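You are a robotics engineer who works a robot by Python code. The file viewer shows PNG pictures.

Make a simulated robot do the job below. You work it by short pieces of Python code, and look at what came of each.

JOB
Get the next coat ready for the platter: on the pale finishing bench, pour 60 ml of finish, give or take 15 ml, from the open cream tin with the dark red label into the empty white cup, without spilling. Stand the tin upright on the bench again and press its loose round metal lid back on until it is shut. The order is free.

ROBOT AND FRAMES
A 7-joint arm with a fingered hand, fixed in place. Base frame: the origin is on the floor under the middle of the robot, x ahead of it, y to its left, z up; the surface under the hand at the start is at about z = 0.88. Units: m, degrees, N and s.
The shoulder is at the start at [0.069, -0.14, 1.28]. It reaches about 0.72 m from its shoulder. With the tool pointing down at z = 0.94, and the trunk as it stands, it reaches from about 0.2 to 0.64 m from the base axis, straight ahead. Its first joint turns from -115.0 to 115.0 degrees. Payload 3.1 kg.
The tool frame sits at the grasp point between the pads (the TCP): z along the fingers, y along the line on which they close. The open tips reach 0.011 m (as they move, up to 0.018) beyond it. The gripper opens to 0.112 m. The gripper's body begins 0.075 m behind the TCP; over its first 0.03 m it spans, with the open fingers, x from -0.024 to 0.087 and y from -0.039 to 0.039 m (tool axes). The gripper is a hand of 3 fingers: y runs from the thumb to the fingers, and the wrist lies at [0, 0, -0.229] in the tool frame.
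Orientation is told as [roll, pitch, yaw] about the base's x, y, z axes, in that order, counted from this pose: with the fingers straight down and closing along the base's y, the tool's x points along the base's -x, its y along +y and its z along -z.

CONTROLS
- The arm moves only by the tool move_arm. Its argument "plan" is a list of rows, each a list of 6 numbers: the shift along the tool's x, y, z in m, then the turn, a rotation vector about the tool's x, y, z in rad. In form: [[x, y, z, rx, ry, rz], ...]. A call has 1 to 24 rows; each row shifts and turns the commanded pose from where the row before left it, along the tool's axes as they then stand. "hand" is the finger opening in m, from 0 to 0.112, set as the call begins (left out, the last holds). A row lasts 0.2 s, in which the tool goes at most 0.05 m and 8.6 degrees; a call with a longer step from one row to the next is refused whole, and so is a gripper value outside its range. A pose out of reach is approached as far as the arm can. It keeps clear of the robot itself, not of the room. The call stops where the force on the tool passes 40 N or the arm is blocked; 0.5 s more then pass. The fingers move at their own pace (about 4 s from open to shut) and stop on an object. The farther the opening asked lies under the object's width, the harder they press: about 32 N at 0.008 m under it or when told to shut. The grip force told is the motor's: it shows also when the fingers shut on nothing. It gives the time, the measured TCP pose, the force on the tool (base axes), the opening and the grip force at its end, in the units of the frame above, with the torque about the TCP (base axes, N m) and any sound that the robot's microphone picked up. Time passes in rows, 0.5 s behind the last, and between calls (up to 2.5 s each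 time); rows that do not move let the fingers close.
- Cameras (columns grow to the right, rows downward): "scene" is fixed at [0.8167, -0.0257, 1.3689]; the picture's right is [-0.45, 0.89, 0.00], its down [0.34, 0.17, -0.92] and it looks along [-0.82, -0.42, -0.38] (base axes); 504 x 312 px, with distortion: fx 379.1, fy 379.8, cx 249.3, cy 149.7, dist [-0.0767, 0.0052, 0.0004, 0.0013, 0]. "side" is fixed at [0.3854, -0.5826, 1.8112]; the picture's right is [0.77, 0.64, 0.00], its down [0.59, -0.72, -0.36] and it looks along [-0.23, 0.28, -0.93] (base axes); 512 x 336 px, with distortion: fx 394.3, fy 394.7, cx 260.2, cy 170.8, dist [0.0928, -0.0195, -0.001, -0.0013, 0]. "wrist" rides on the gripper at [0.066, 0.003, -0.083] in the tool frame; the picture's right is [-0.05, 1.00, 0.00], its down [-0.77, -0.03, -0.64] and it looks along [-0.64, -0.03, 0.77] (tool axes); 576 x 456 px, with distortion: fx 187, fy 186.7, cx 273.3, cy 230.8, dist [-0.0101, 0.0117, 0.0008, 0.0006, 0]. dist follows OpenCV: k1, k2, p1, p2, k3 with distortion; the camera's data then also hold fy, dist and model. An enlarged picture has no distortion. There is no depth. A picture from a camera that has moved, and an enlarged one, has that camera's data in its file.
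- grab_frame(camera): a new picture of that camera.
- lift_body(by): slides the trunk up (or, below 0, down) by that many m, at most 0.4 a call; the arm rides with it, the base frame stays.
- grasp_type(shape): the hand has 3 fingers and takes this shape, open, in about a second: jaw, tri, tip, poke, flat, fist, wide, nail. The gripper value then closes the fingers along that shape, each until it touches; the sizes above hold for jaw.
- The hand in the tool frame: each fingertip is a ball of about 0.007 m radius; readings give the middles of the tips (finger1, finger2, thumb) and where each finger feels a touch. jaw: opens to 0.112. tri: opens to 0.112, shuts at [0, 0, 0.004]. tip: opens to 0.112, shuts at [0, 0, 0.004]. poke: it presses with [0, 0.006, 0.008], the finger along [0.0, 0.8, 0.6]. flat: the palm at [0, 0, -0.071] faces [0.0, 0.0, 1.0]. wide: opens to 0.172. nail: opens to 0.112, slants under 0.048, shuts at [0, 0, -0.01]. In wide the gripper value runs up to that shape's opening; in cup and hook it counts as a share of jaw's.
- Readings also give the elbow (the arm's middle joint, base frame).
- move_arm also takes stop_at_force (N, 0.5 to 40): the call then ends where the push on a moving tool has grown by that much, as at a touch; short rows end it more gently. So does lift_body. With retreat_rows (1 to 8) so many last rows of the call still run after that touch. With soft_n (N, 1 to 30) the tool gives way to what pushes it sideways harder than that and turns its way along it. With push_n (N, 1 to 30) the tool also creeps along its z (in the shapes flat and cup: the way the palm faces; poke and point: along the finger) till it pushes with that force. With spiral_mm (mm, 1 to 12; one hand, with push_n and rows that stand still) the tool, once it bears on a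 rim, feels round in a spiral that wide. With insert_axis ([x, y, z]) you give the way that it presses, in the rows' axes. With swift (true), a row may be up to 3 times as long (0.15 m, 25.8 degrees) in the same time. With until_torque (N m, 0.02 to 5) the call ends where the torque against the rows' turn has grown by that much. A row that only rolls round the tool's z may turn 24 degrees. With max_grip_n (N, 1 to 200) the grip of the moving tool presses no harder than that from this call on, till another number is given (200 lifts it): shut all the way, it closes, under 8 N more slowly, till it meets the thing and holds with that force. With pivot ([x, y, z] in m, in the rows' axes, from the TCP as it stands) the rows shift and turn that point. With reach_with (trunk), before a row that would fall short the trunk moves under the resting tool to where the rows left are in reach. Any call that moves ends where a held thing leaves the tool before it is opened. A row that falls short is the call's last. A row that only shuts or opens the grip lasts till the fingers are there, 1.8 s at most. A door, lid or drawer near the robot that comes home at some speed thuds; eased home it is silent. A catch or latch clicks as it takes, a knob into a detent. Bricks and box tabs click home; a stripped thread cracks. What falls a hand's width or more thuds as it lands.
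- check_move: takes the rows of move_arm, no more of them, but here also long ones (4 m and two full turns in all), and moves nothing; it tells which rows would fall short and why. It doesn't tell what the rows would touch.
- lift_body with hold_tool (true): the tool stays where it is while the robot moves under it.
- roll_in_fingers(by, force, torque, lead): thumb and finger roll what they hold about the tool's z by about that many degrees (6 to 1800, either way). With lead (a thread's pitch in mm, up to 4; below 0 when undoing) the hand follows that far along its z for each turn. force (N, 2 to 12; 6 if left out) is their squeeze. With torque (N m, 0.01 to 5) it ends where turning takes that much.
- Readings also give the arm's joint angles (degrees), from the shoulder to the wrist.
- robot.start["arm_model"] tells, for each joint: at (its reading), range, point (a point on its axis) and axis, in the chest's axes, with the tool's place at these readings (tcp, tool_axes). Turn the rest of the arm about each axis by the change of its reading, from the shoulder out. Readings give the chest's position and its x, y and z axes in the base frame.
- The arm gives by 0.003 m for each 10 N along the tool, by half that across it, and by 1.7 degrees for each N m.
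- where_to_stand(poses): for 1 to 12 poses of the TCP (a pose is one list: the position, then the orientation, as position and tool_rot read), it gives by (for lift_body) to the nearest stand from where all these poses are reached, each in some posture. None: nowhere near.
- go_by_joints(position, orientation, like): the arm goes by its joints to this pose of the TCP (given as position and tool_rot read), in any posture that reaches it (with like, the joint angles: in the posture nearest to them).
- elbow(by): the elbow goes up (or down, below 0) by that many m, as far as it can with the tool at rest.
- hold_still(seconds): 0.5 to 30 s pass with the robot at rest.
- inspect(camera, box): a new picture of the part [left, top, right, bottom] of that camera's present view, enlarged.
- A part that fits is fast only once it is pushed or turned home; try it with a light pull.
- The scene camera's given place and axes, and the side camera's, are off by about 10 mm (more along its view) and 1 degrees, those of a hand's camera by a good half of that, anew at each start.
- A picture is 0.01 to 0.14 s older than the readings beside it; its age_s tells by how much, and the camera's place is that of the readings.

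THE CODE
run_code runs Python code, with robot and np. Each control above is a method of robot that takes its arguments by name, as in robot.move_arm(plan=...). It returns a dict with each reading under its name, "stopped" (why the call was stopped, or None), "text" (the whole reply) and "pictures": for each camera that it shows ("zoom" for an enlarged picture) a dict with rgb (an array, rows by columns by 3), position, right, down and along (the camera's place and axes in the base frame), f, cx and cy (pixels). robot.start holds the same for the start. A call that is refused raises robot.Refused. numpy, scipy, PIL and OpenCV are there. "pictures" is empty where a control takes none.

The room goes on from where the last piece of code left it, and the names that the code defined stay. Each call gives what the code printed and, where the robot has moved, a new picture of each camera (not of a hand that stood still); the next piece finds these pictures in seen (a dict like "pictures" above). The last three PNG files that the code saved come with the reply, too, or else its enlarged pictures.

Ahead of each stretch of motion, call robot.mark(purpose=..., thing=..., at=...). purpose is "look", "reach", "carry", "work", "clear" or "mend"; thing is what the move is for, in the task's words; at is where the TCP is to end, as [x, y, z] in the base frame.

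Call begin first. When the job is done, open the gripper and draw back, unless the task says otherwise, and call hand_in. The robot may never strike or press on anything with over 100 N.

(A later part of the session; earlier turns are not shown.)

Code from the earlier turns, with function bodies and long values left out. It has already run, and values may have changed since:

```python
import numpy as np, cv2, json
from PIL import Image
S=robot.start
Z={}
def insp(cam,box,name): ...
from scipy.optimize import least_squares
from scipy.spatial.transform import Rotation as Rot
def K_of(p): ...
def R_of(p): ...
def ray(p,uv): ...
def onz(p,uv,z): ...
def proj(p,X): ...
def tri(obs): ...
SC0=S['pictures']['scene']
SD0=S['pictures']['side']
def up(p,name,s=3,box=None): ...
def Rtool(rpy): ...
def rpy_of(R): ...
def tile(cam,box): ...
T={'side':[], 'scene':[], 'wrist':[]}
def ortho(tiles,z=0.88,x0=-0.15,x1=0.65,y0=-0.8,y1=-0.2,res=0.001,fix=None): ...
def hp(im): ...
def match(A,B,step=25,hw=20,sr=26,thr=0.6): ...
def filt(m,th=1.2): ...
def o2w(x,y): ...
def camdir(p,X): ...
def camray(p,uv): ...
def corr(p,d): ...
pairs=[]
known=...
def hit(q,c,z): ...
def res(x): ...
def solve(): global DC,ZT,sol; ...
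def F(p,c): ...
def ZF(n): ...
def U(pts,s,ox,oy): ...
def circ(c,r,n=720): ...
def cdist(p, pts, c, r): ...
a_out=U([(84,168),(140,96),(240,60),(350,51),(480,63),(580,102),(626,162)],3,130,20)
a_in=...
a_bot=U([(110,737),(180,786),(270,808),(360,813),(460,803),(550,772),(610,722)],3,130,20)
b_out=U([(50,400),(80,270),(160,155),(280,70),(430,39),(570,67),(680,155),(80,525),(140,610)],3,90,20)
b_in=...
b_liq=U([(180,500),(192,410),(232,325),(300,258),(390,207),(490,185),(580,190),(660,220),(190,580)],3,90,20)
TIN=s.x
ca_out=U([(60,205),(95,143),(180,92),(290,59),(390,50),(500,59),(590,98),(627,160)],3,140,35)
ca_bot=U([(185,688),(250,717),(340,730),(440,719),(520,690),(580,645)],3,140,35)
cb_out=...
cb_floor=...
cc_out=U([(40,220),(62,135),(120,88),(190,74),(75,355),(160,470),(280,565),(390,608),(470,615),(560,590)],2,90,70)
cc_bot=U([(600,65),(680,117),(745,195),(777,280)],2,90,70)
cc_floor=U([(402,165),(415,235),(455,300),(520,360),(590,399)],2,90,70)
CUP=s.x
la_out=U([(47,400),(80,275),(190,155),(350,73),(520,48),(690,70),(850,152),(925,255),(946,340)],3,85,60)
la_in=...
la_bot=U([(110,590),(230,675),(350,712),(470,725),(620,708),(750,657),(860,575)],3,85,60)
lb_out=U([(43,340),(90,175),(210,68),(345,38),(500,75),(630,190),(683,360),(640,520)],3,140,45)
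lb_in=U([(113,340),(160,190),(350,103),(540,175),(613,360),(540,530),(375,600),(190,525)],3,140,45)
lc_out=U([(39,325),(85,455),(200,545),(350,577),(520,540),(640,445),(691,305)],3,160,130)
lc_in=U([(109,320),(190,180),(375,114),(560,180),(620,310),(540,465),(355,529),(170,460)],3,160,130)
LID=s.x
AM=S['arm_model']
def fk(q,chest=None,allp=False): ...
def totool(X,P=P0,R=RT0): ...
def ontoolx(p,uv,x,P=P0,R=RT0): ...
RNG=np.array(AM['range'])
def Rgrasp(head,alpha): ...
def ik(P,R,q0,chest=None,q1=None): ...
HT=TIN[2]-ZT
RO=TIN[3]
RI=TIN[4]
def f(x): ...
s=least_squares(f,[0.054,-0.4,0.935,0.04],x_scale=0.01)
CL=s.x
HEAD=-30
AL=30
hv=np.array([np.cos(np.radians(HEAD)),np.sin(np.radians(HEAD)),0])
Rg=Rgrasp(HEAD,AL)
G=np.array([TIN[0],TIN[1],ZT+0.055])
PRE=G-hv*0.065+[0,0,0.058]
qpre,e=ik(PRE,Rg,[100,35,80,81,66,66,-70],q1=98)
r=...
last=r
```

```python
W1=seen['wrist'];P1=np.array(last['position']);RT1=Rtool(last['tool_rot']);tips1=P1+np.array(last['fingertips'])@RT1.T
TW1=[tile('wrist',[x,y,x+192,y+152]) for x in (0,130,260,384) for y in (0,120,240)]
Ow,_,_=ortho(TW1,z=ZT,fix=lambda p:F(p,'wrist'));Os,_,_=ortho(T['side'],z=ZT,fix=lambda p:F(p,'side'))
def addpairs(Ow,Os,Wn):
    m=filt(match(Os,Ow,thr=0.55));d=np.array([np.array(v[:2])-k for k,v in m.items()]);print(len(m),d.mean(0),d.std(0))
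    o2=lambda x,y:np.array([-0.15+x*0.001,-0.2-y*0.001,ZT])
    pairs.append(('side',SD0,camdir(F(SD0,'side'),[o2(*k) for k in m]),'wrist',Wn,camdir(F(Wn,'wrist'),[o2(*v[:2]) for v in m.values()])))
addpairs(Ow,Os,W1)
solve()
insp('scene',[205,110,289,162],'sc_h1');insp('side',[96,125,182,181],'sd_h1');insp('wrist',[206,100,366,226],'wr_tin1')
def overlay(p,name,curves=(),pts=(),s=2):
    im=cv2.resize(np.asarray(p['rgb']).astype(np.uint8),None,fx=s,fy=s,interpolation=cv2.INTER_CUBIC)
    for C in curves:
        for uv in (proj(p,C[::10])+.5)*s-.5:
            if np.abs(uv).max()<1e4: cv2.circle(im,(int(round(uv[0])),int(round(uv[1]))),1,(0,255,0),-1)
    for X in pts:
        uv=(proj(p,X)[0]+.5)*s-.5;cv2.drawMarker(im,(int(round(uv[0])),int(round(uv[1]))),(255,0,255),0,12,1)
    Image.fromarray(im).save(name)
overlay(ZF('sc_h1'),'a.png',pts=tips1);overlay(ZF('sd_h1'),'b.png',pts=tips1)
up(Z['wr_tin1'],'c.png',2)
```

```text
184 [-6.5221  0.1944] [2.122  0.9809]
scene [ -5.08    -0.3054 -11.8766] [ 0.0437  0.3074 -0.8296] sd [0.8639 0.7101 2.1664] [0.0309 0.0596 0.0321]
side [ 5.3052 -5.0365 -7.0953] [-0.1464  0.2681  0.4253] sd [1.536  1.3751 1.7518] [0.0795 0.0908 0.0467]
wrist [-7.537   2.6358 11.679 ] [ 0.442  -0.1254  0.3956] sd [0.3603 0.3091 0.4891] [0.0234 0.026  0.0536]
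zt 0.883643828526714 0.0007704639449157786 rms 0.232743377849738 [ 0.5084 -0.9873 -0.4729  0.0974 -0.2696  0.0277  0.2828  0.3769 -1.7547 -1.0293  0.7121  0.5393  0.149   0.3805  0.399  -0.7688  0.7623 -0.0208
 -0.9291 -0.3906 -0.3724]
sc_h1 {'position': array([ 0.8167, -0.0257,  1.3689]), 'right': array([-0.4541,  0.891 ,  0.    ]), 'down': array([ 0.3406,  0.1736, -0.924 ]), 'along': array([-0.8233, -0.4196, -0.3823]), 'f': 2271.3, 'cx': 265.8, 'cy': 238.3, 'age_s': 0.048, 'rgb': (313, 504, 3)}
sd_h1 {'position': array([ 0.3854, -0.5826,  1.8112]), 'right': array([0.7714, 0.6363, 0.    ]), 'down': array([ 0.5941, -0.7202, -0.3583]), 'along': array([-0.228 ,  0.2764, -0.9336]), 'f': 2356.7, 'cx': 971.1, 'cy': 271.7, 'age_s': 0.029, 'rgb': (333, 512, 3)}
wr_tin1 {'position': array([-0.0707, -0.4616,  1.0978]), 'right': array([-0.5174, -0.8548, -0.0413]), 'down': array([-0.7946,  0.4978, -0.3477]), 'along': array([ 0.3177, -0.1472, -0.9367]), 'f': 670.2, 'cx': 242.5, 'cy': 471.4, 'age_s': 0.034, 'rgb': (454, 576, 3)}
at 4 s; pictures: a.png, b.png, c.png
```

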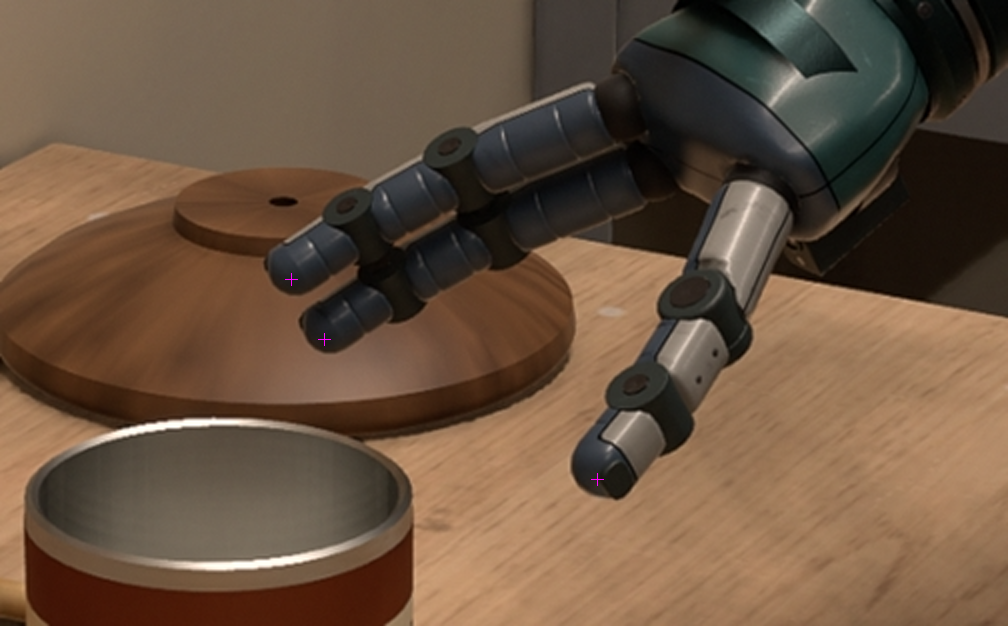

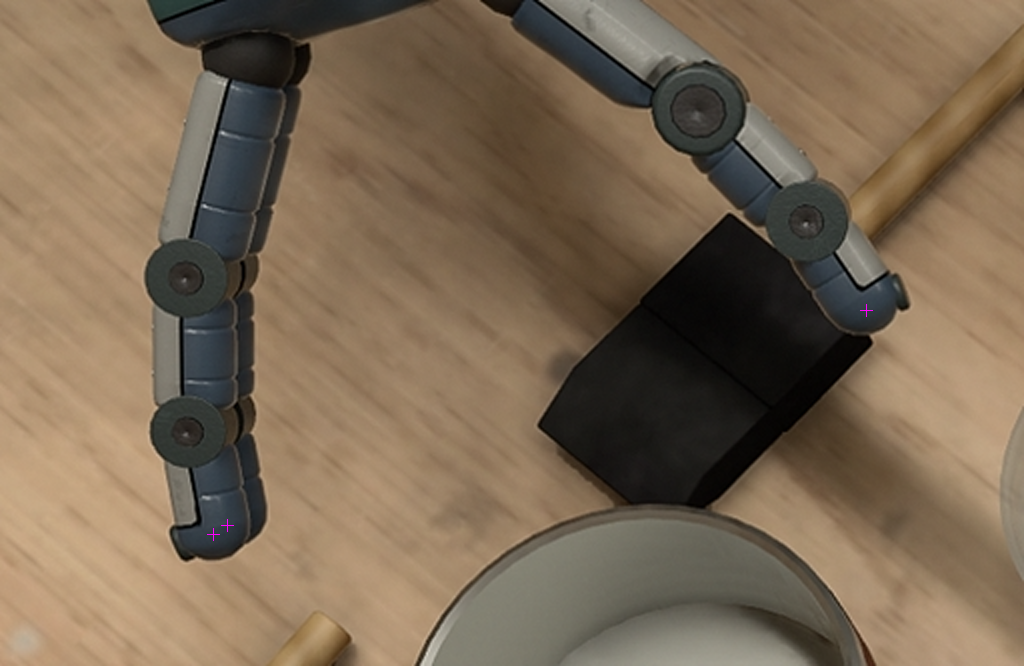

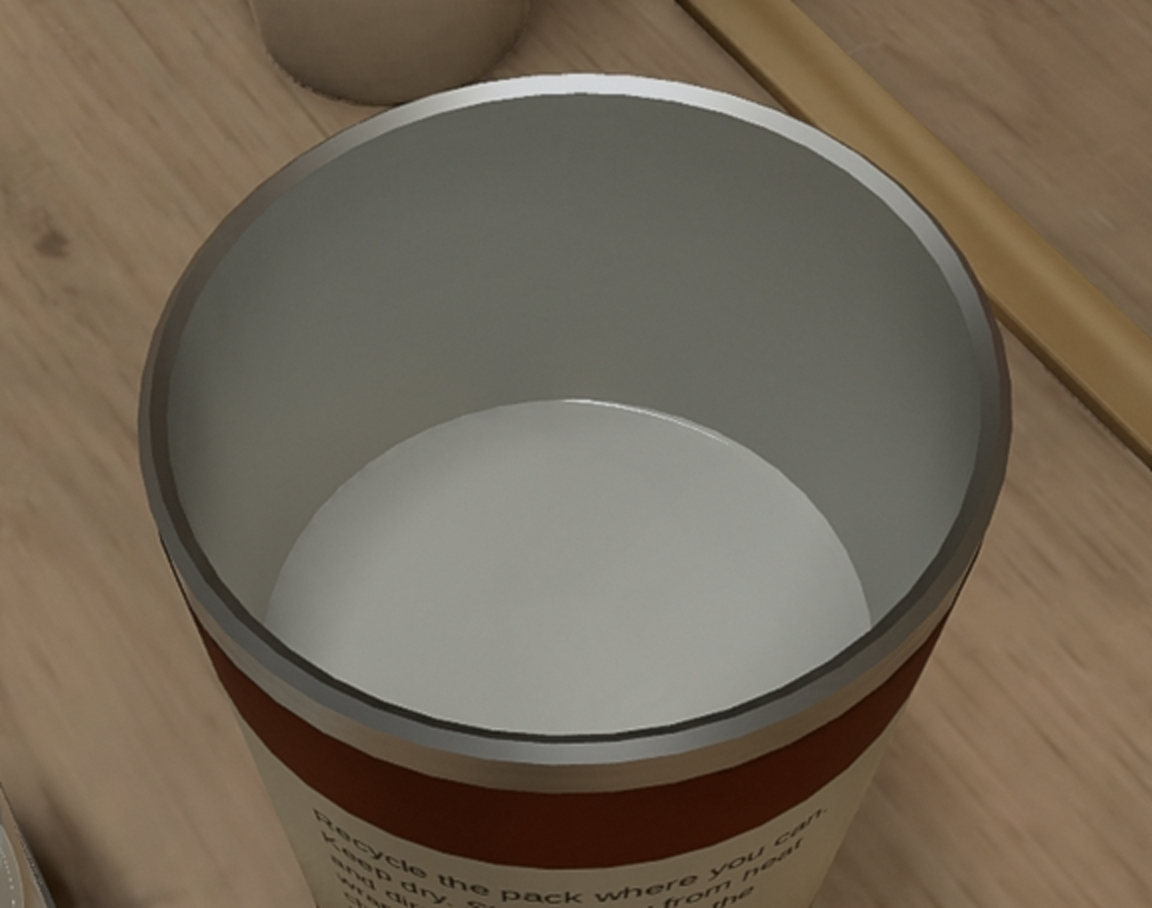

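```python
known.append(('scene',SC0,camray(Z['sc_h1'],U([(295,267),(329,326),(601,467)],2,0,0)),tips1,0.001))
known.append(('side',SD0,camray(Z['sd_h1'],U([(213,526),(863,300)],2,0,0)),tips1[[0,2]],0.001))
solve()
w_out=U([(139,420),(165,305),(250,192),(400,104),(580,72),(760,103),(900,185),(985,295),(1012,410),(995,500),(152,505)],2,0,0)
w_in=U([(168,420),(195,310),(270,208),(410,124),(580,94),(750,122),(880,203),(955,302),(982,415),(400,705),(570,734),(740,705),(270,630),(870,625)],2,0,0)
w_liq=U([(268,610),(300,530),(370,460),(470,413),(570,399),(670,413),(770,464),(840,535),(870,612)],2,0,0)
def refit():
    global TIN,CUP,LID,CL,HT,RO,RI
    sct=ZF('sc_tin');sdt=ZF('sd_tin');wt=ZF('wr_tin1')
    def f(x):
        cx,cy,zt,ro,ri,zl=x;c=(cx,cy,zt-0.0012)
        return np.r_[cdist(sct,a_out,c,ro),cdist(sct,a_in,c,ri),cdist(sdt,b_out,c,ro),cdist(sdt,b_in,c,ri),cdist(sdt,b_liq,(cx,cy,zl),ri),cdist(sct,a_bot,(cx,cy,ZT+0.0005),ro-0.0005),
                     .5*cdist(wt,w_out,c,ro),.5*cdist(wt,w_in,c,ri),.5*cdist(wt,w_liq,(cx,cy,zl),ri)]
    s=least_squares(f,TIN,x_scale=0.01);TIN=s.x;print('tin',s.x,s.fun.std(),s.fun[-34:].round(1))
    HT=TIN[2]-ZT;RO=TIN[3];RI=TIN[4]
    scc=ZF('sc_cup');sdc=ZF('sd_cup');wrc=ZF('wr_cup')
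    def f(x):
        cx,cy,zt,ro,rb,zf,rf=x
        return np.r_[cdist(scc,ca_out,(cx,cy,zt-.0005),ro),cdist(sdc,cb_out,(cx,cy,zt-.0005),ro),cdist(wrc,cc_out,(cx,cy,zt-.0005),ro),
          cdist(scc,ca_bot,(cx,cy,ZT+.0005),rb),cdist(wrc,cc_bot,(cx,cy,ZT+.0005),rb),cdist(sdc,cb_floor,(cx,cy,zf),rf),cdist(wrc,cc_floor,(cx,cy,zf),rf)]
    s=least_squares(f,CUP,x_scale=0.01);CUP=s.x;print('cup',s.x,s.fun.std())
    scl=ZF('sc_lid');sdl=ZF('sd_lid');wrl=ZF('wr_lid')
    def f(x):
        cx,cy,zt,ro,ri,zb,ze=x
        return np.r_[cdist(scl,la_out,(cx,cy,ze),ro),cdist(sdl,lb_out,(cx,cy,ze),ro),cdist(wrl,lc_out,(cx,cy,ze),ro),
          cdist(scl,la_in,(cx,cy,zt),ri),cdist(sdl,lb_in,(cx,cy,zt),ri),cdist(wrl,lc_in,(cx,cy,zt),ri),cdist(scl,la_bot,(cx,cy,zb),ro)]
    s=least_squares(f,LID,x_scale=0.01);LID=s.x;print('lid',s.x,s.fun.std())
    def f(x): return np.r_[cdist(ZF('sc_cl'),[(160,107),(185,81),(250,68),(315,83),(343,113),(310,147),(255,155),(190,141)],x[:3],x[3]),cdist(ZF('sd_cl'),[(154,155),(185,92),(258,63),(322,88),(350,150),(320,218),(180,218)],x[:3],x[3])]
    CL=least_squares(f,CL,x_scale=0.01).x;print('clear',CL)
refit();print('H',HT,'head room',TIN[2]-TIN[5])
insp('wrist',[195,20,315,115],'wr_cup1')
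overlay(ZF('wr_cup1'),'a.png',[circ(CUP[:3],CUP[3]),circ((CUP[0],CUP[1],ZT),CUP[4])])
overlay(F(W1,'wrist'),'b.png',[circ(CL[:3],CL[3]),circ(LID[:3],LID[3]),circ((TIN[0],TIN[1],ZT),RO)])
```

```text
scene [ -5.0144   0.9212 -14.8376] [ 0.0245  0.2762 -0.8373] sd [0.7956 0.6334 1.9624] [0.0302 0.0531 0.0292]
side [ 5.9942 -3.9845 -8.5994] [-0.1473  0.2775  0.4007] sd [1.4842 1.3162 1.6372] [0.0773 0.0869 0.0405]
wrist [-7.271   2.6932 12.8497] [ 0.4292 -0.1315  0.3736] sd [0.3393 0.2978 0.3691] [0.0229 0.0258 0.0475]
zt 0.8817356694560636 0.0005863881772695339 rms 0.2584573887464418 [-1.0887  0.7128 -0.327  -0.3428 -0.5511  0.1703 -0.6244  1.2626 -0.2461 -0.6398  1.5662 -0.5694 -0.314   1.0864 -0.4622  0.3454  0.0023 -0.1885
  0.5997  0.6358 -0.1636]
tin [ 0.0196 -0.5115  0.9799  0.0436  0.0405  0.9329] 0.9115050343307735 [-0.6 -0.3 -0.1  0.2  0.4  0.3  0.2  0.6  1.   0.4 -0.9 -0.3 -0.9 -0.6 -0.3 -0.1  0.3 -0.3  0.4  1.6  0.1  0.6  1.2 -0.1  0.4 -0.8 -0.2 -0.5 -0.8
 -0.8 -0.5 -0.5  0.6  0.6]
cup [ 0.206  -0.5868  0.9517  0.0377  0.03    0.8838  0.0279] 0.608483491579227
lid [ 0.3986 -0.32    0.8889  0.0453  0.0357  0.8853  0.8887] 0.8083408674586077
clear [ 0.0519 -0.399   0.9317  0.0396]
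H 0.09818524073091794 head room 0.046981431339381485
wr_cup1 {'position': array([-0.0707, -0.4616,  1.0978]), 'right': array([-0.5174, -0.8548, -0.0413]), 'down': array([-0.7946,  0.4978, -0.3477]), 'along': array([ 0.3177, -0.1472, -0.9367]), 'f': 894.6, 'cx': 376.1, 'cy': 1008.9, 'age_s': 0.034, 'rgb': (454, 576, 3)}
at 4 s; pictures: wr_cup1.png, a.png, b.png
```

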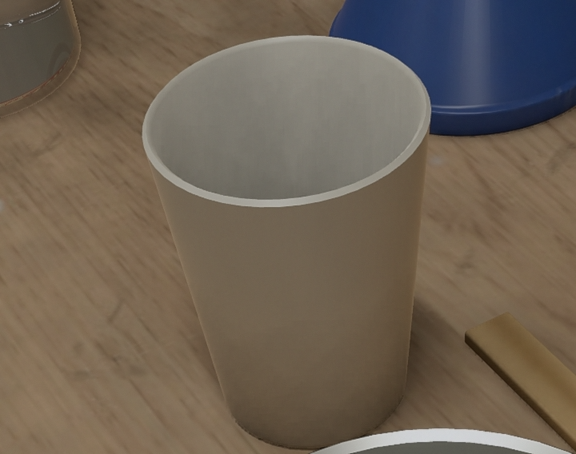

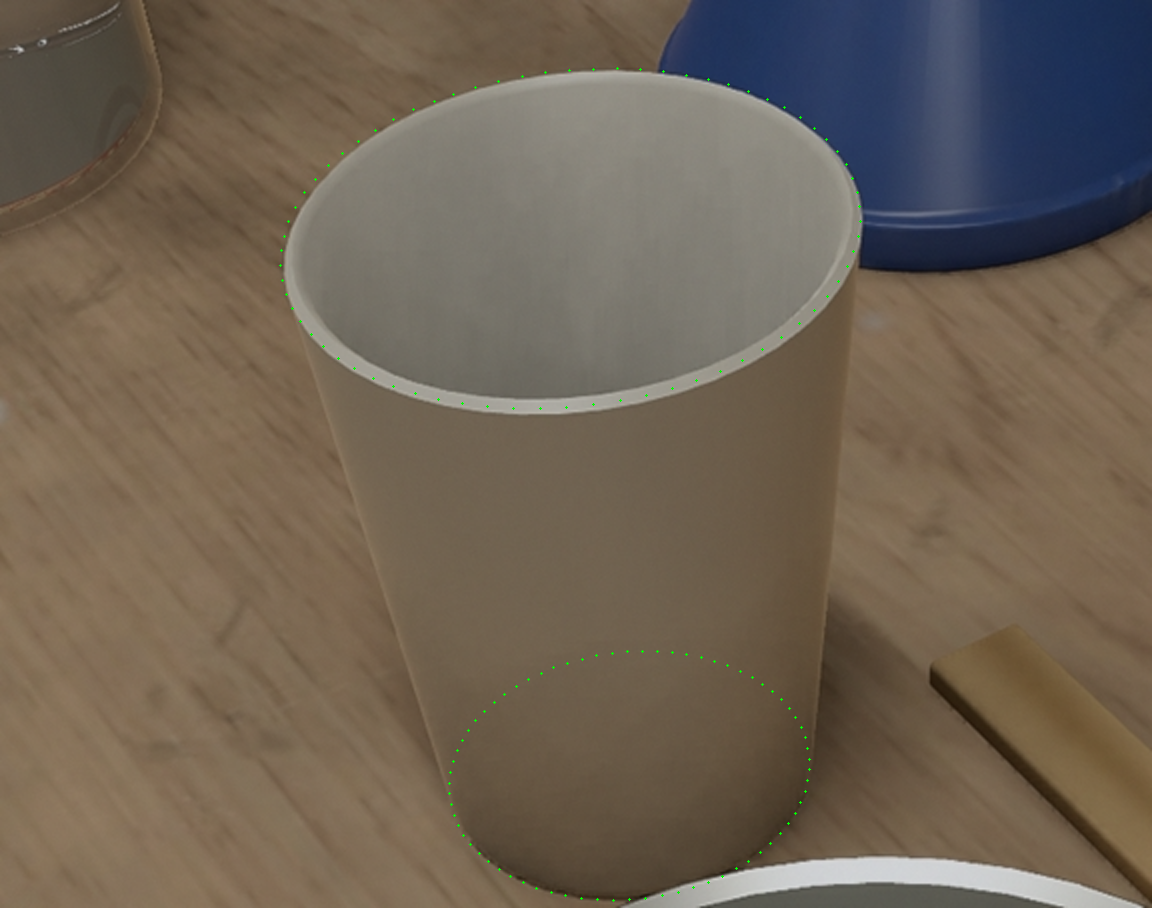

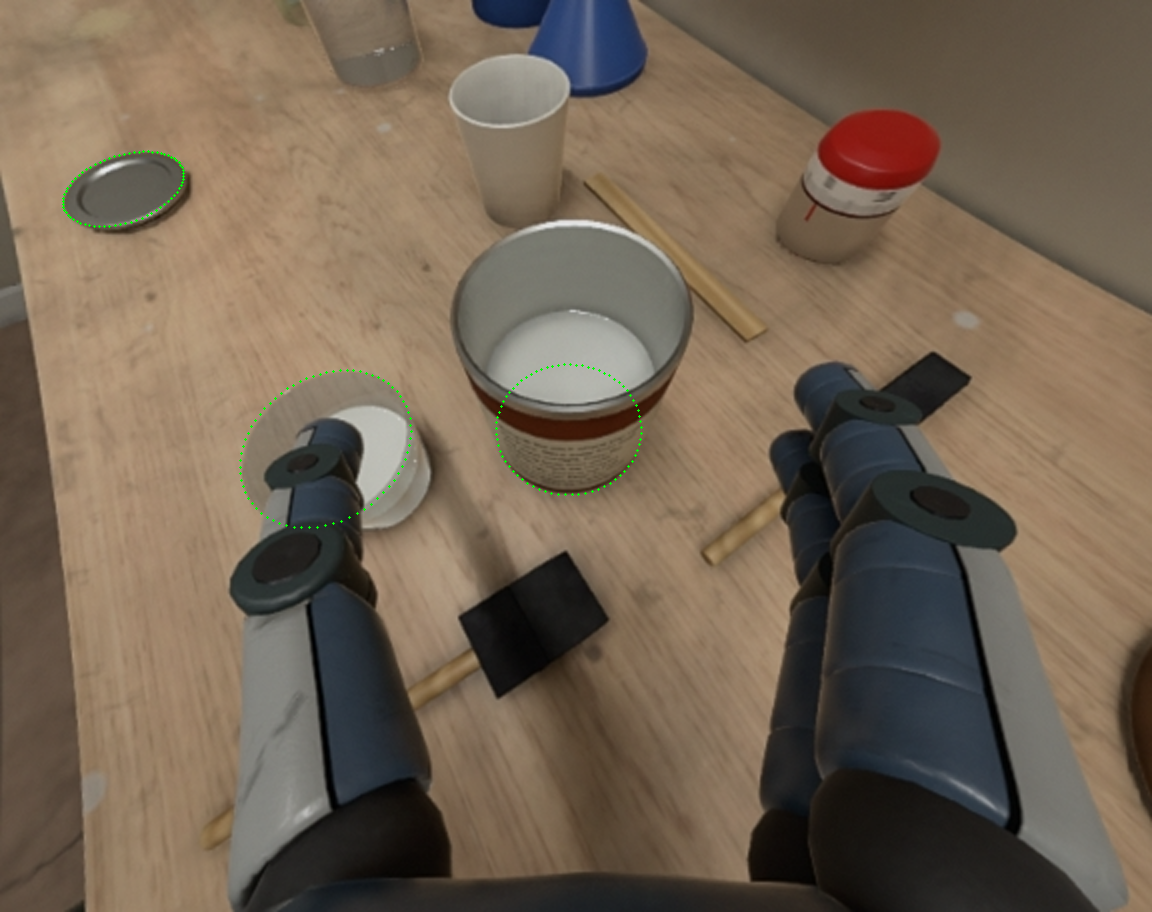

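```python
def pose(r): return np.array(r['position']),Rtool(r['tool_rot'])
def rows_from(P,R,poses):
    out=[]
    for p,r in poses:
        out.append(np.r_[R.T@(p-P),Rot.from_matrix(R.T@r).as_rotvec()].round(6).tolist());P,R=p,r
    return out
def ease(n,a=0.3):
    t=np.arange(1,n+1)/n;v=1/(1-a)
    return np.where(t<a,v*t*t/(2*a),np.where(t>1-a,1-v*(1-t)**2/(2*a),v*(t-a/2)))
def slerp(Ra,Rb,s): return Ra@Rot.from_rotvec(Rot.from_matrix(Ra.T@Rb).as_rotvec()*s).as_matrix()
def line(P,R,P2,R2,n): return [(P+(P2-P)*s,slerp(R,R2,s)) for s in ease(n)]
def show(r):
    print('\n'.join(l for l in r['text'].split('\n') if not l.startswith(('chest axes','trunk travel','shape'))))
def go(poses,frm=None,**kw):
    global last,CMD
    P,R=frm if frm is not None else pose(last)
    last=robot.move_arm(plan=rows_from(P,R,poses),**kw);CMD=poses[-1]
    show(last);p,r=pose(last);print('err mm',((p-CMD[0])*1000).round(1),'deg',np.degrees(Rot.from_matrix(r@CMD[1].T).as_rotvec()).round(2),'stopped',last['stopped'])
    return last
G=np.array([TIN[0],TIN[1],ZT+0.052])-Rg[:,2]*0.004+Rg[:,1]*0.0008
robot.mark(purpose='reach',thing='open cream tin with the dark red label',at=G.round(4).tolist())
P,R=pose(last)
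go(line(P,R,G,Rg,8),hand=0.106)
insp('side',[112,145,216,213],'sd_g');insp('scene',[195,125,295,205],'sc_g')
```

```text
clock: 5.6
position: [0.0153, -0.5101, 0.9358]
tool_rot: [-0.1, 59.9, 149.9]
wrist_force: [0.0, -1.0, -0.3]
ft_torque: [0.02, 0.01, 0.04]
grip_width: 0.1047
grip_force: 0.1
fingertips: [[0.0099, 0.0589, 0.0059], [-0.0091, 0.0598, 0.0053], [0.0002, -0.0597, 0.0026]]
joint angles: [94.0, 33.2, 91.7, 69.5, 72.8, 63.9, -69.3]
elbow: [-0.0907, -0.3258, 1.2558]
joints allow a turn about the tool's z of: [240.0, -130.0]
chest position: [-0.0013, -0.0008, 1.2972]
err mm [-0.9  0.3  0.1] deg [ 0.09  0.06 -0.01] stopped None
sd_g {'position': array([ 0.3854, -0.5826,  1.8112]), 'right': array([0.7714, 0.6363, 0.    ]), 'down': array([ 0.5941, -0.7202, -0.3583]), 'along': array([-0.228 ,  0.2764, -0.9336]), 'f': 1934.9, 'cx': 722.7, 'cy': 126.2, 'age_s': 0.039, 'rgb': (333, 512, 3)}
sc_g {'position': array([ 0.8167, -0.0257,  1.3689]), 'right': array([-0.4541,  0.891 ,  0.    ]), 'down': array([ 0.3406,  0.1736, -0.924 ]), 'along': array([-0.8233, -0.4196, -0.3823]), 'f': 1479.4, 'cx': 269.0, 'cy': 96.4, 'age_s': 0.024, 'rgb': (313, 504, 3)}
at 6 s; pictures: scene, wrist, side, sd_g.png, sc_g.png
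```

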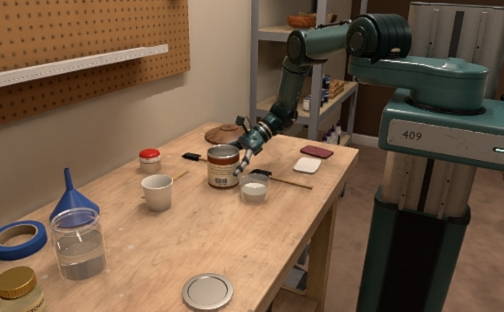

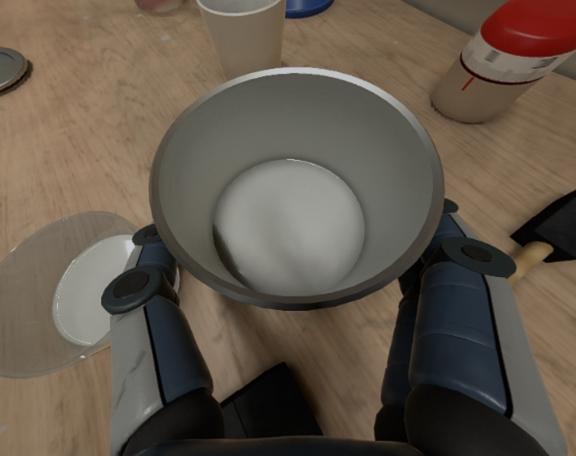

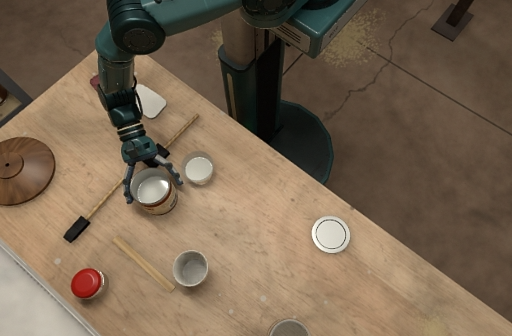

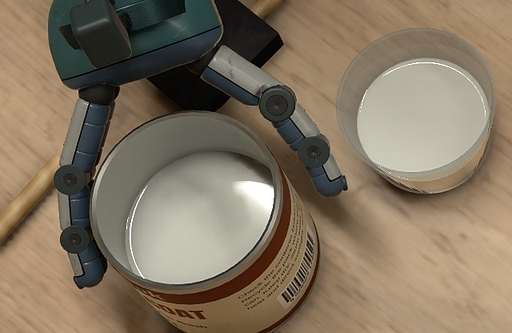

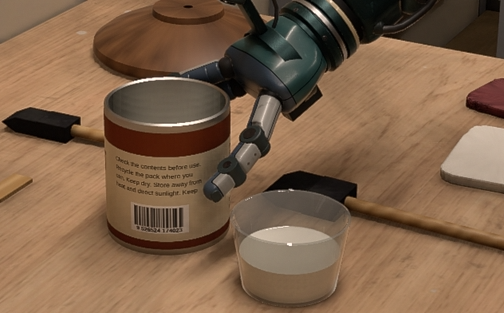

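```python
W2=seen['wrist'];L2=last
Z['wr_ref']=tile('wrist',[130,50,466,316])
robot.mark(purpose='reach',thing='open cream tin with the dark red label',at=G.round(4).tolist())
last=robot.move_arm(plan=[[0.0005,0,0.0015,0,0,0],[0]*6,[0]*6,[0]*6,[0]*6,[0]*6],hand=0.07,max_grip_n=28);show(last)
insp('side',[112,145,216,213],'sd_g');insp('scene',[195,125,295,205],'sc_g');insp('wrist',[130,50,466,316],'wr_g')
```

```text
clock: 7.1
position: [0.0173, -0.5115, 0.9361]
tool_rot: [-0.2, 59.9, 150.0]
wrist_force: [0.0, -0.7, 0.3]
mean force: [-0.5, -0.27, 0.22]
ft_torque: [-0.01, 0.01, -0.04]
grip_width: 0.0789
grip_force: 28.3
fingertips: [[0.0102, 0.0466, 0.0046], [-0.0094, 0.0457, 0.0047], [0.0002, -0.0473, 0.004]]
touch: [[0.0102, 0.0431, 0.005], [-0.0098, 0.0434, 0.0051], [0.0001, -0.0433, -0.0001]]
joint angles: [93.7, 33.2, 91.8, 69.4, 73.2, 63.8, -69.2]
elbow: [-0.0906, -0.3257, 1.256]
joints allow a turn about the tool's z of: [240.0, -130.0]
chest position: [-0.0015, -0.0009, 1.2972]
sd_g {'position': array([ 0.3854, -0.5826,  1.8112]), 'right': array([0.7714, 0.6363, 0.    ]), 'down': array([ 0.5941, -0.7202, -0.3583]), 'along': array([-0.228 ,  0.2764, -0.9336]), 'f': 1934.9, 'cx': 722.7, 'cy': 126.2, 'age_s': 0.033, 'rgb': (333, 512, 3)}
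sc_g {'position': array([ 0.8167, -0.0257,  1.3689]), 'right': array([-0.4541,  0.891 ,  0.    ]), 'down': array([ 0.3406,  0.1736, -0.924 ]), 'along': array([-0.8233, -0.4196, -0.3823]), 'f': 1479.4, 'cx': 269.0, 'cy': 96.4, 'age_s': 0.052, 'rgb': (313, 504, 3)}
wr_g {'position': array([-0.0176, -0.4928,  1.0354]), 'right': array([-0.519 , -0.8538, -0.0418]), 'down': array([-0.7937,  0.4994, -0.3473]), 'along': array([ 0.3173, -0.1471, -0.9368]), 'f': 318.6, 'cx': 247.0, 'cy': 308.9, 'age_s': 0.039, 'rgb': (454, 576, 3)}
at 7 s; pictures: scene, wrist, side, sd_g.png, sc_g.png, wr_g.png
```

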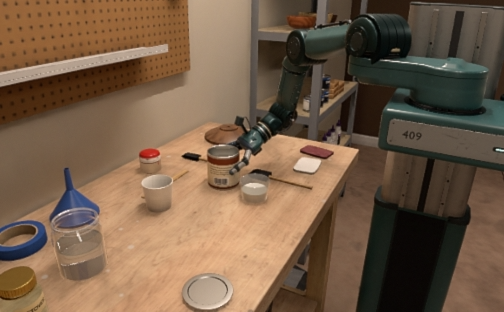

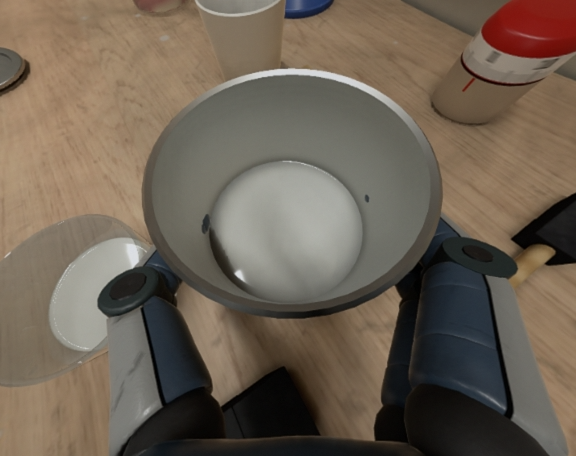

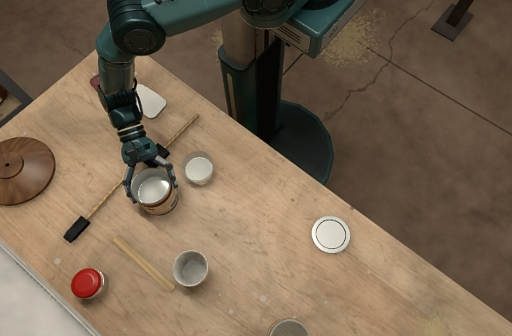

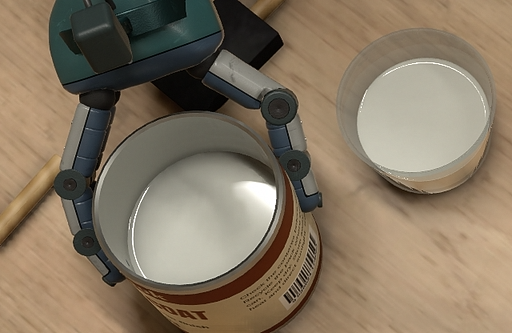

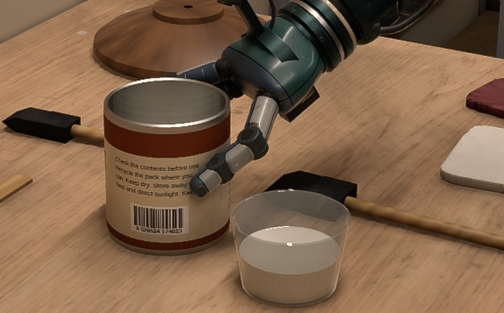

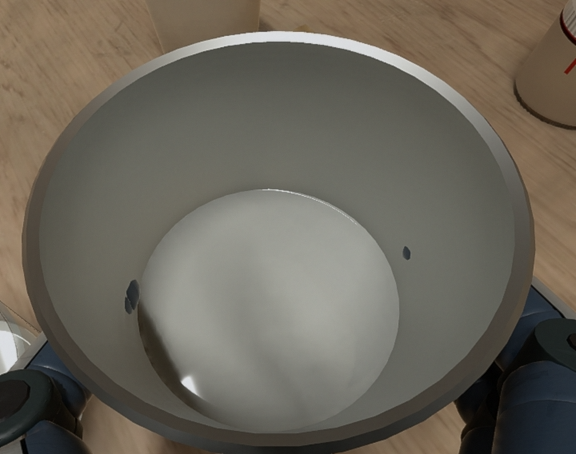

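```python
PG,RG=pose(last);LG=last
TC_t=RG.T@(np.array([TIN[0],TIN[1],TIN[2]])-PG)   # rim centre in tool frame
TA_t=RG.T@np.array([0,0,1.]);TF_t=RG.T@hv
LIP_t=TC_t+TF_t*RO;print(TC_t,TA_t,LIP_t)
lat=np.cross([0,0,1],hv)
def Rtilt(th): return Rot.from_rotvec(lat*np.radians(th)).as_matrix()@RG
def pourpose(th,s=-0.016,d=0.007):
    t=np.radians(th);h=(d+(CUP[3]+s)*np.cos(t))/np.sin(t)
    R=Rtilt(th);return np.array([CUP[0],CUP[1],CUP[2]+h])+hv*s-R@LIP_t,R
PE,RE=pourpose(42,-0.02,0.008);print(PE,PG)
robot.mark(purpose='carry',thing='open cream tin with the dark red label',at=PE.round(4).tolist())
go([(PG+np.array([0,0,0.032])*s+hv*0.014*s**3,RG) for s in ease(7)])
insp('wrist',[130,50,466,316],'wr_g2');insp('scene',[195,115,295,195],'sc_g')
```

```text
[ 0.0389 -0.0012 -0.0203] [ 0.8652 -0.0018 -0.5015] [ 0.0607 -0.0011  0.0174]
[ 0.1334 -0.5462  0.9812] [ 0.0173 -0.5115  0.9361]
clock: 8.8
position: [0.0277, -0.5193, 0.9676]
tool_rot: [-0.3, 59.9, 150.0]
wrist_force: [-0.8, -0.6, -3.3]
ft_torque: [0.0, -0.01, 0.02]
grip_width: 0.0788
grip_force: 27.6
fingertips: [[0.0102, 0.0466, 0.0046], [-0.0094, 0.0457, 0.0047], [0.0002, -0.0473, 0.004]]
touch: [[0.0101, 0.0434, 0.0044], [-0.0099, 0.0428, 0.0048], [0.0002, -0.042, -0.0004]]
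joint angles: [90.1, 35.7, 84.0, 76.9, 73.9, 63.5, -68.7]
elbow: [-0.0794, -0.3315, 1.2863]
joints allow a turn about the tool's z of: [240.0, -140.0]
chest position: [-0.0028, -0.0033, 1.2967]
err mm [-1.7 -0.8 -0.5] deg [ 0.04 -0.03  0.09] stopped None
wr_g2 {'position': array([-0.0057, -0.5022,  1.069 ]), 'right': array([-0.5177, -0.8545, -0.0417]), 'down': array([-0.7948,  0.4984, -0.3463]), 'along': array([ 0.3167, -0.1461, -0.9372]), 'f': 318.6, 'cx': 247.0, 'cy': 308.9, 'age_s': 0.033, 'rgb': (454, 576, 3)}
sc_g {'position': array([ 0.8167, -0.0257,  1.3689]), 'right': array([-0.4541,  0.891 ,  0.    ]), 'down': array([ 0.3406,  0.1736, -0.924 ]), 'along': array([-0.8233, -0.4196, -0.3823]), 'f': 1479.4, 'cx': 269.0, 'cy': 135.5, 'age_s': 0.046, 'rgb': (313, 504, 3)}
at 9 s; pictures: scene, wrist, side, wr_g2.png, sc_g.png
```

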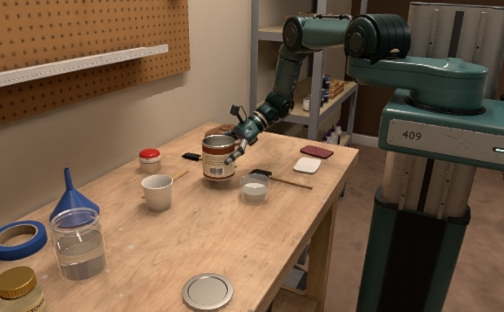

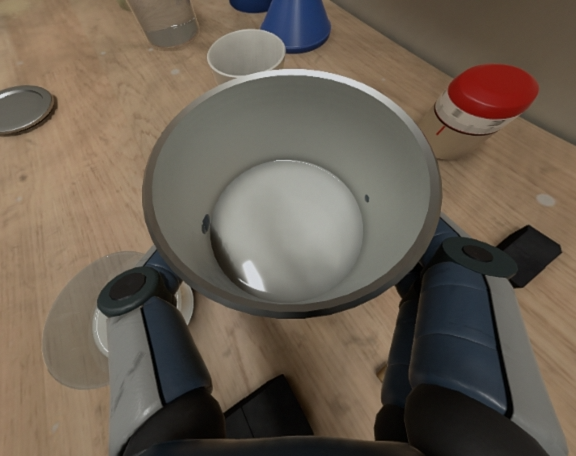

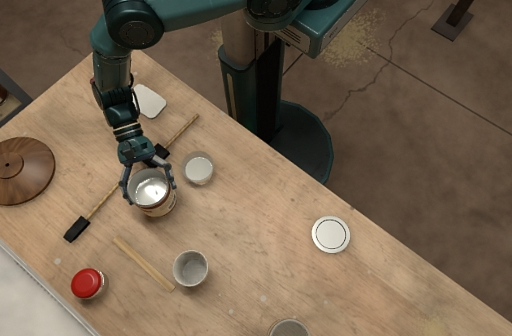

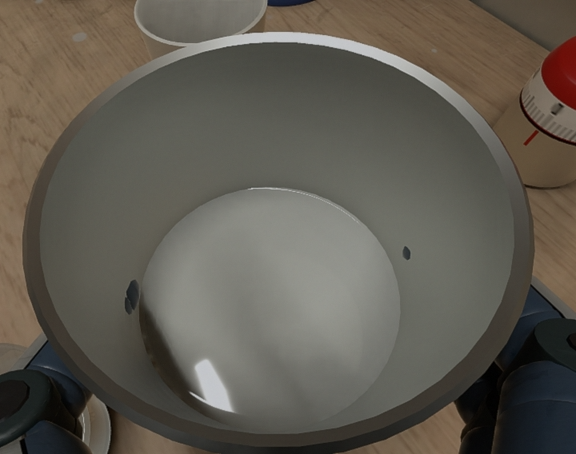

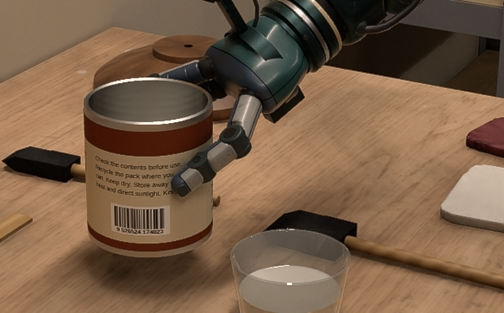

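```python
def clear(P,R):
    c=P+R@TC_t;a=R@TA_t
    pts=np.r_[circ(CUP[:3],CUP[3],90),circ((CUP[0],CUP[1],CUP[2]-.03),CUP[3]-.003,90)]
    d=pts-c;ax=d@a;rad=np.linalg.norm(d-np.outer(ax,a),axis=1)
    dc=np.hypot(np.maximum(rad-RO,0),np.maximum(np.maximum(ax,-HT-ax),0)).min()
    low=(c-a*HT)[2]-RO*np.sqrt(max(0,1-a[2]**2))-ZT
    return round(dc*1000,1),round(low*1000,1)
def vkeep(th,Hin=HT-0.0025,ri=RI,head=0.):
    x=np.linspace(-ri,ri,2001);w=2*np.sqrt(np.maximum(ri*ri-x*x,0));t=np.radians(th)
    return np.sum(w*np.clip(Hin+head/np.cos(t)-(ri-x)*np.tan(t),0,Hin))*(x[1]-x[0])*1e6
V0=np.pi*RI**2*(TIN[5]-ZT-0.0025)*1e6
print(V0,[(t,round(V0-vkeep(t),1)) for t in range(47,62)])
P,R=pose(last)
path=[(P+(PE-P)*s+np.array([0,0,0.012])*np.sin(np.pi*s),slerp(R,RE,s**1.4)) for s in ease(20,0.35)]
cl=[clear(*p) for p in path];print(cl)
ck=robot.check_move(plan=rows_from(P,R,path));print(ck['text'])
assert min(c[0] for c in cl)>6
robot.mark(purpose='carry',thing='open cream tin with the dark red label',at=PE.round(4).tolist())
go(path)
insp('scene',[120,120,250,215],'sc_p');insp('side',[140,220,250,295],'sd_p')
```

```text
250.4509601164704 [(47, np.float64(-18.5)), (48, np.float64(-10.5)), (49, np.float64(-2.3)), (50, np.float64(6.3)), (51, np.float64(15.2)), (52, np.float64(24.1)), (53, np.float64(33.1)), (54, np.float64(42.0)), (55, np.float64(50.8)), (56, np.float64(59.5)), (57, np.float64(68.1)), (58, np.float64(76.5)), (59, np.float64(84.8)), (60, np.float64(93.0)), (61, np.float64(101.0))]
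[(np.float64(106.7), np.float64(31.7)), (np.float64(105.0), np.float64(32.5)), (np.float64(102.1), np.float64(33.5)), (np.float64(98.2), np.float64(34.9)), (np.float64(93.3), np.float64(36.4)), (np.float64(87.4), np.float64(37.9)), (np.float64(80.6), np.float64(39.2)), (np.float64(73.4), np.float64(40.1)), (np.float64(66.2), np.float64(40.3)), (np.float64(59.0), np.float64(39.9)), (np.float64(51.6), np.float64(39.0)), (np.float64(44.0), np.float64(37.5)), (np.float64(36.2), np.float64(35.7)), (np.float64(28.8), np.float64(33.8)), (np.float64(22.4), np.float64(32.1)), (np.float64(17.2), np.float64(30.8)), (np.float64(13.2), np.float64(29.8)), (np.float64(10.3), np.float64(29.1)), (np.float64(8.6), np.float64(28.7)), (np.float64(8.0), np.float64(28.6))]
every row is in reach
fingertips at the last pose, as now bent (base frame): [[0.12, -0.591, 0.981], [0.104, -0.581, 0.975], [0.158, -0.506, 0.979]]
clock: 13.7
position: [0.135, -0.5455, 0.9813]
tool_rot: [0.1, 18.2, 149.9]
wrist_force: [0.3, 0.1, -2.9]
ft_torque: [-0.02, -0.04, 0.0]
grip_width: 0.0788
grip_force: 28.0
fingertips: [[0.0102, 0.0466, 0.0046], [-0.0094, 0.0457, 0.0047], [-0.0002, -0.0487, 0.004]]
touch: [[0.01, 0.0424, 0.0046], [-0.0105, 0.043, 0.0047], [0.0009, -0.0426, 0.0]]
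joint angles: [76.6, 16.4, 62.3, 86.4, 36.9, 27.5, -5.3]
elbow: [0.0802, -0.3595, 1.3767]
joints allow a turn about the tool's z of: [170.0, -180.0]
chest position: [-0.0008, -0.0034, 1.2962]
err mm [1.6 0.7 0.1] deg [-0.4  -0.12 -0.19] stopped None
sc_p {'position': array([ 0.8167, -0.0257,  1.3689]), 'right': array([-0.4541,  0.891 ,  0.    ]), 'down': array([ 0.3406,  0.1736, -0.924 ]), 'along': array([-0.8233, -0.4196, -0.3823]), 'f': 1235.5, 'cx': 464.2, 'cy': 97.6, 'age_s': 0.029, 'rgb': (313, 504, 3)}
sd_p {'position': array([ 0.3854, -0.5826,  1.8112]), 'right': array([0.7714, 0.6363, 0.    ]), 'down': array([ 0.5941, -0.7202, -0.3583]), 'along': array([-0.228 ,  0.2764, -0.9336]), 'f': 1764.3, 'cx': 544.5, 'cy': -218.1, 'age_s': 0.047, 'rgb': (333, 512, 3)}
at 14 s; pictures: scene, wrist, side, sc_p.png, sd_p.png
```

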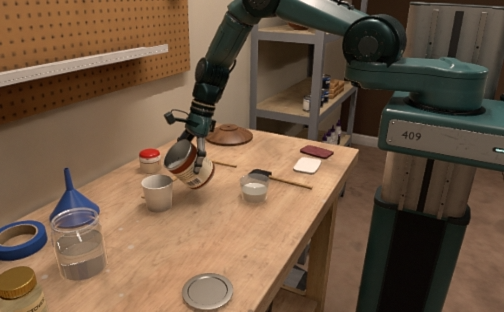

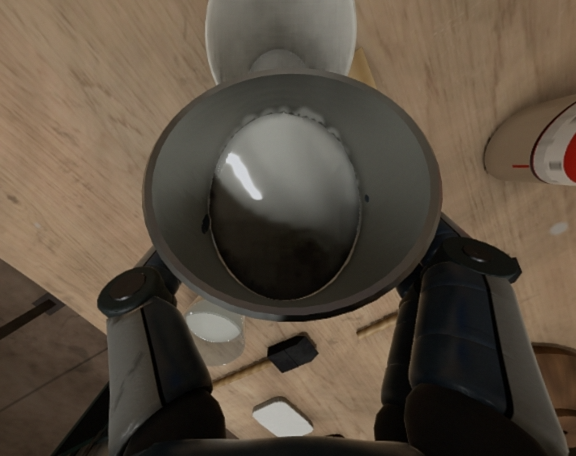

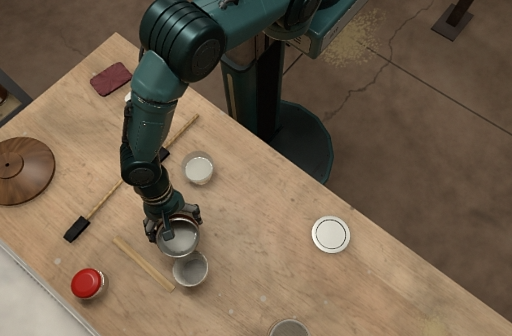

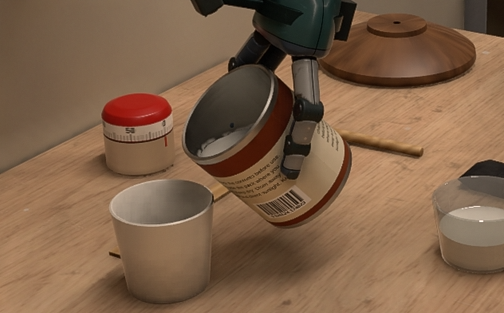

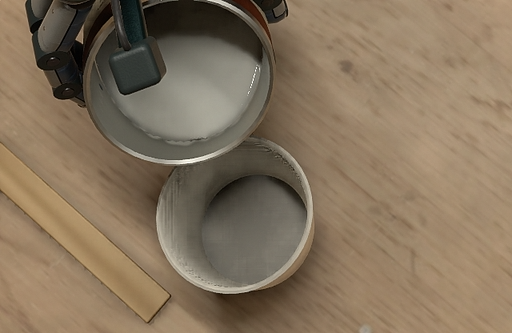

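```python
def circ3(c,a,r,n=720):
    a=a/np.linalg.norm(a);u=np.cross(lat,a);u/=np.linalg.norm(u);v=np.cross(a,u);t=np.linspace(0,2*np.pi,n)
    return c+r*(np.outer(np.cos(t),u)+np.outer(np.sin(t),v))
def liqline(c,a,V):
    rim=circ3(c,a,RI);th=np.degrees(np.arccos(a[2]))
    from scipy.optimize import brentq
    hd=brentq(lambda h:vkeep(th,head=h)-V,-0.09,0.03);zl=rim[:,2].min()+hd
    return rim-np.outer((rim[:,2]-zl)/a[2],a),hd
P,R=pose(last);c=P+R@TC_t;a=R@TA_t
insp('wrist',[120,0,466,330],'wr_p');insp('scene',[140,132,240,196],'sc_p')
ll,hd=liqline(c,a,V0);print(hd)
cv=[circ3(c-a*.0012,a,RO),circ3(c-a*.0012,a,RI),ll,circ(CUP[:3],CUP[3])]
overlay(ZF('wr_p'),'a.png',cv);overlay(ZF('sc_p'),'b.png',cv[:2]+[circ3(c-a*HT,a,RO-.0005)]);overlay(ZF('sd_p'),'c.png',cv)
```

```text
wr_p {'position': array([ 0.1647, -0.5654,  1.0824]), 'right': array([-0.5399, -0.8416, -0.0122]), 'down': array([-0.7872,  0.4997,  0.3614]), 'along': array([-0.298 ,  0.2047, -0.9323]), 'f': 258.6, 'cx': 261.7, 'cy': 316.8, 'age_s': 0.044, 'rgb': (454, 576, 3)}
sc_p {'position': array([ 0.8167, -0.0257,  1.3689]), 'right': array([-0.4541,  0.891 ,  0.    ]), 'down': array([ 0.3406,  0.1736, -0.924 ]), 'along': array([-0.8233, -0.4196, -0.3823]), 'f': 1840.7, 'cx': 542.0, 'cy': 86.4, 'age_s': 0.03, 'rgb': (313, 504, 3)}
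-0.008163173627674972
at 16 s; pictures: a.png, b.png, c.png
```

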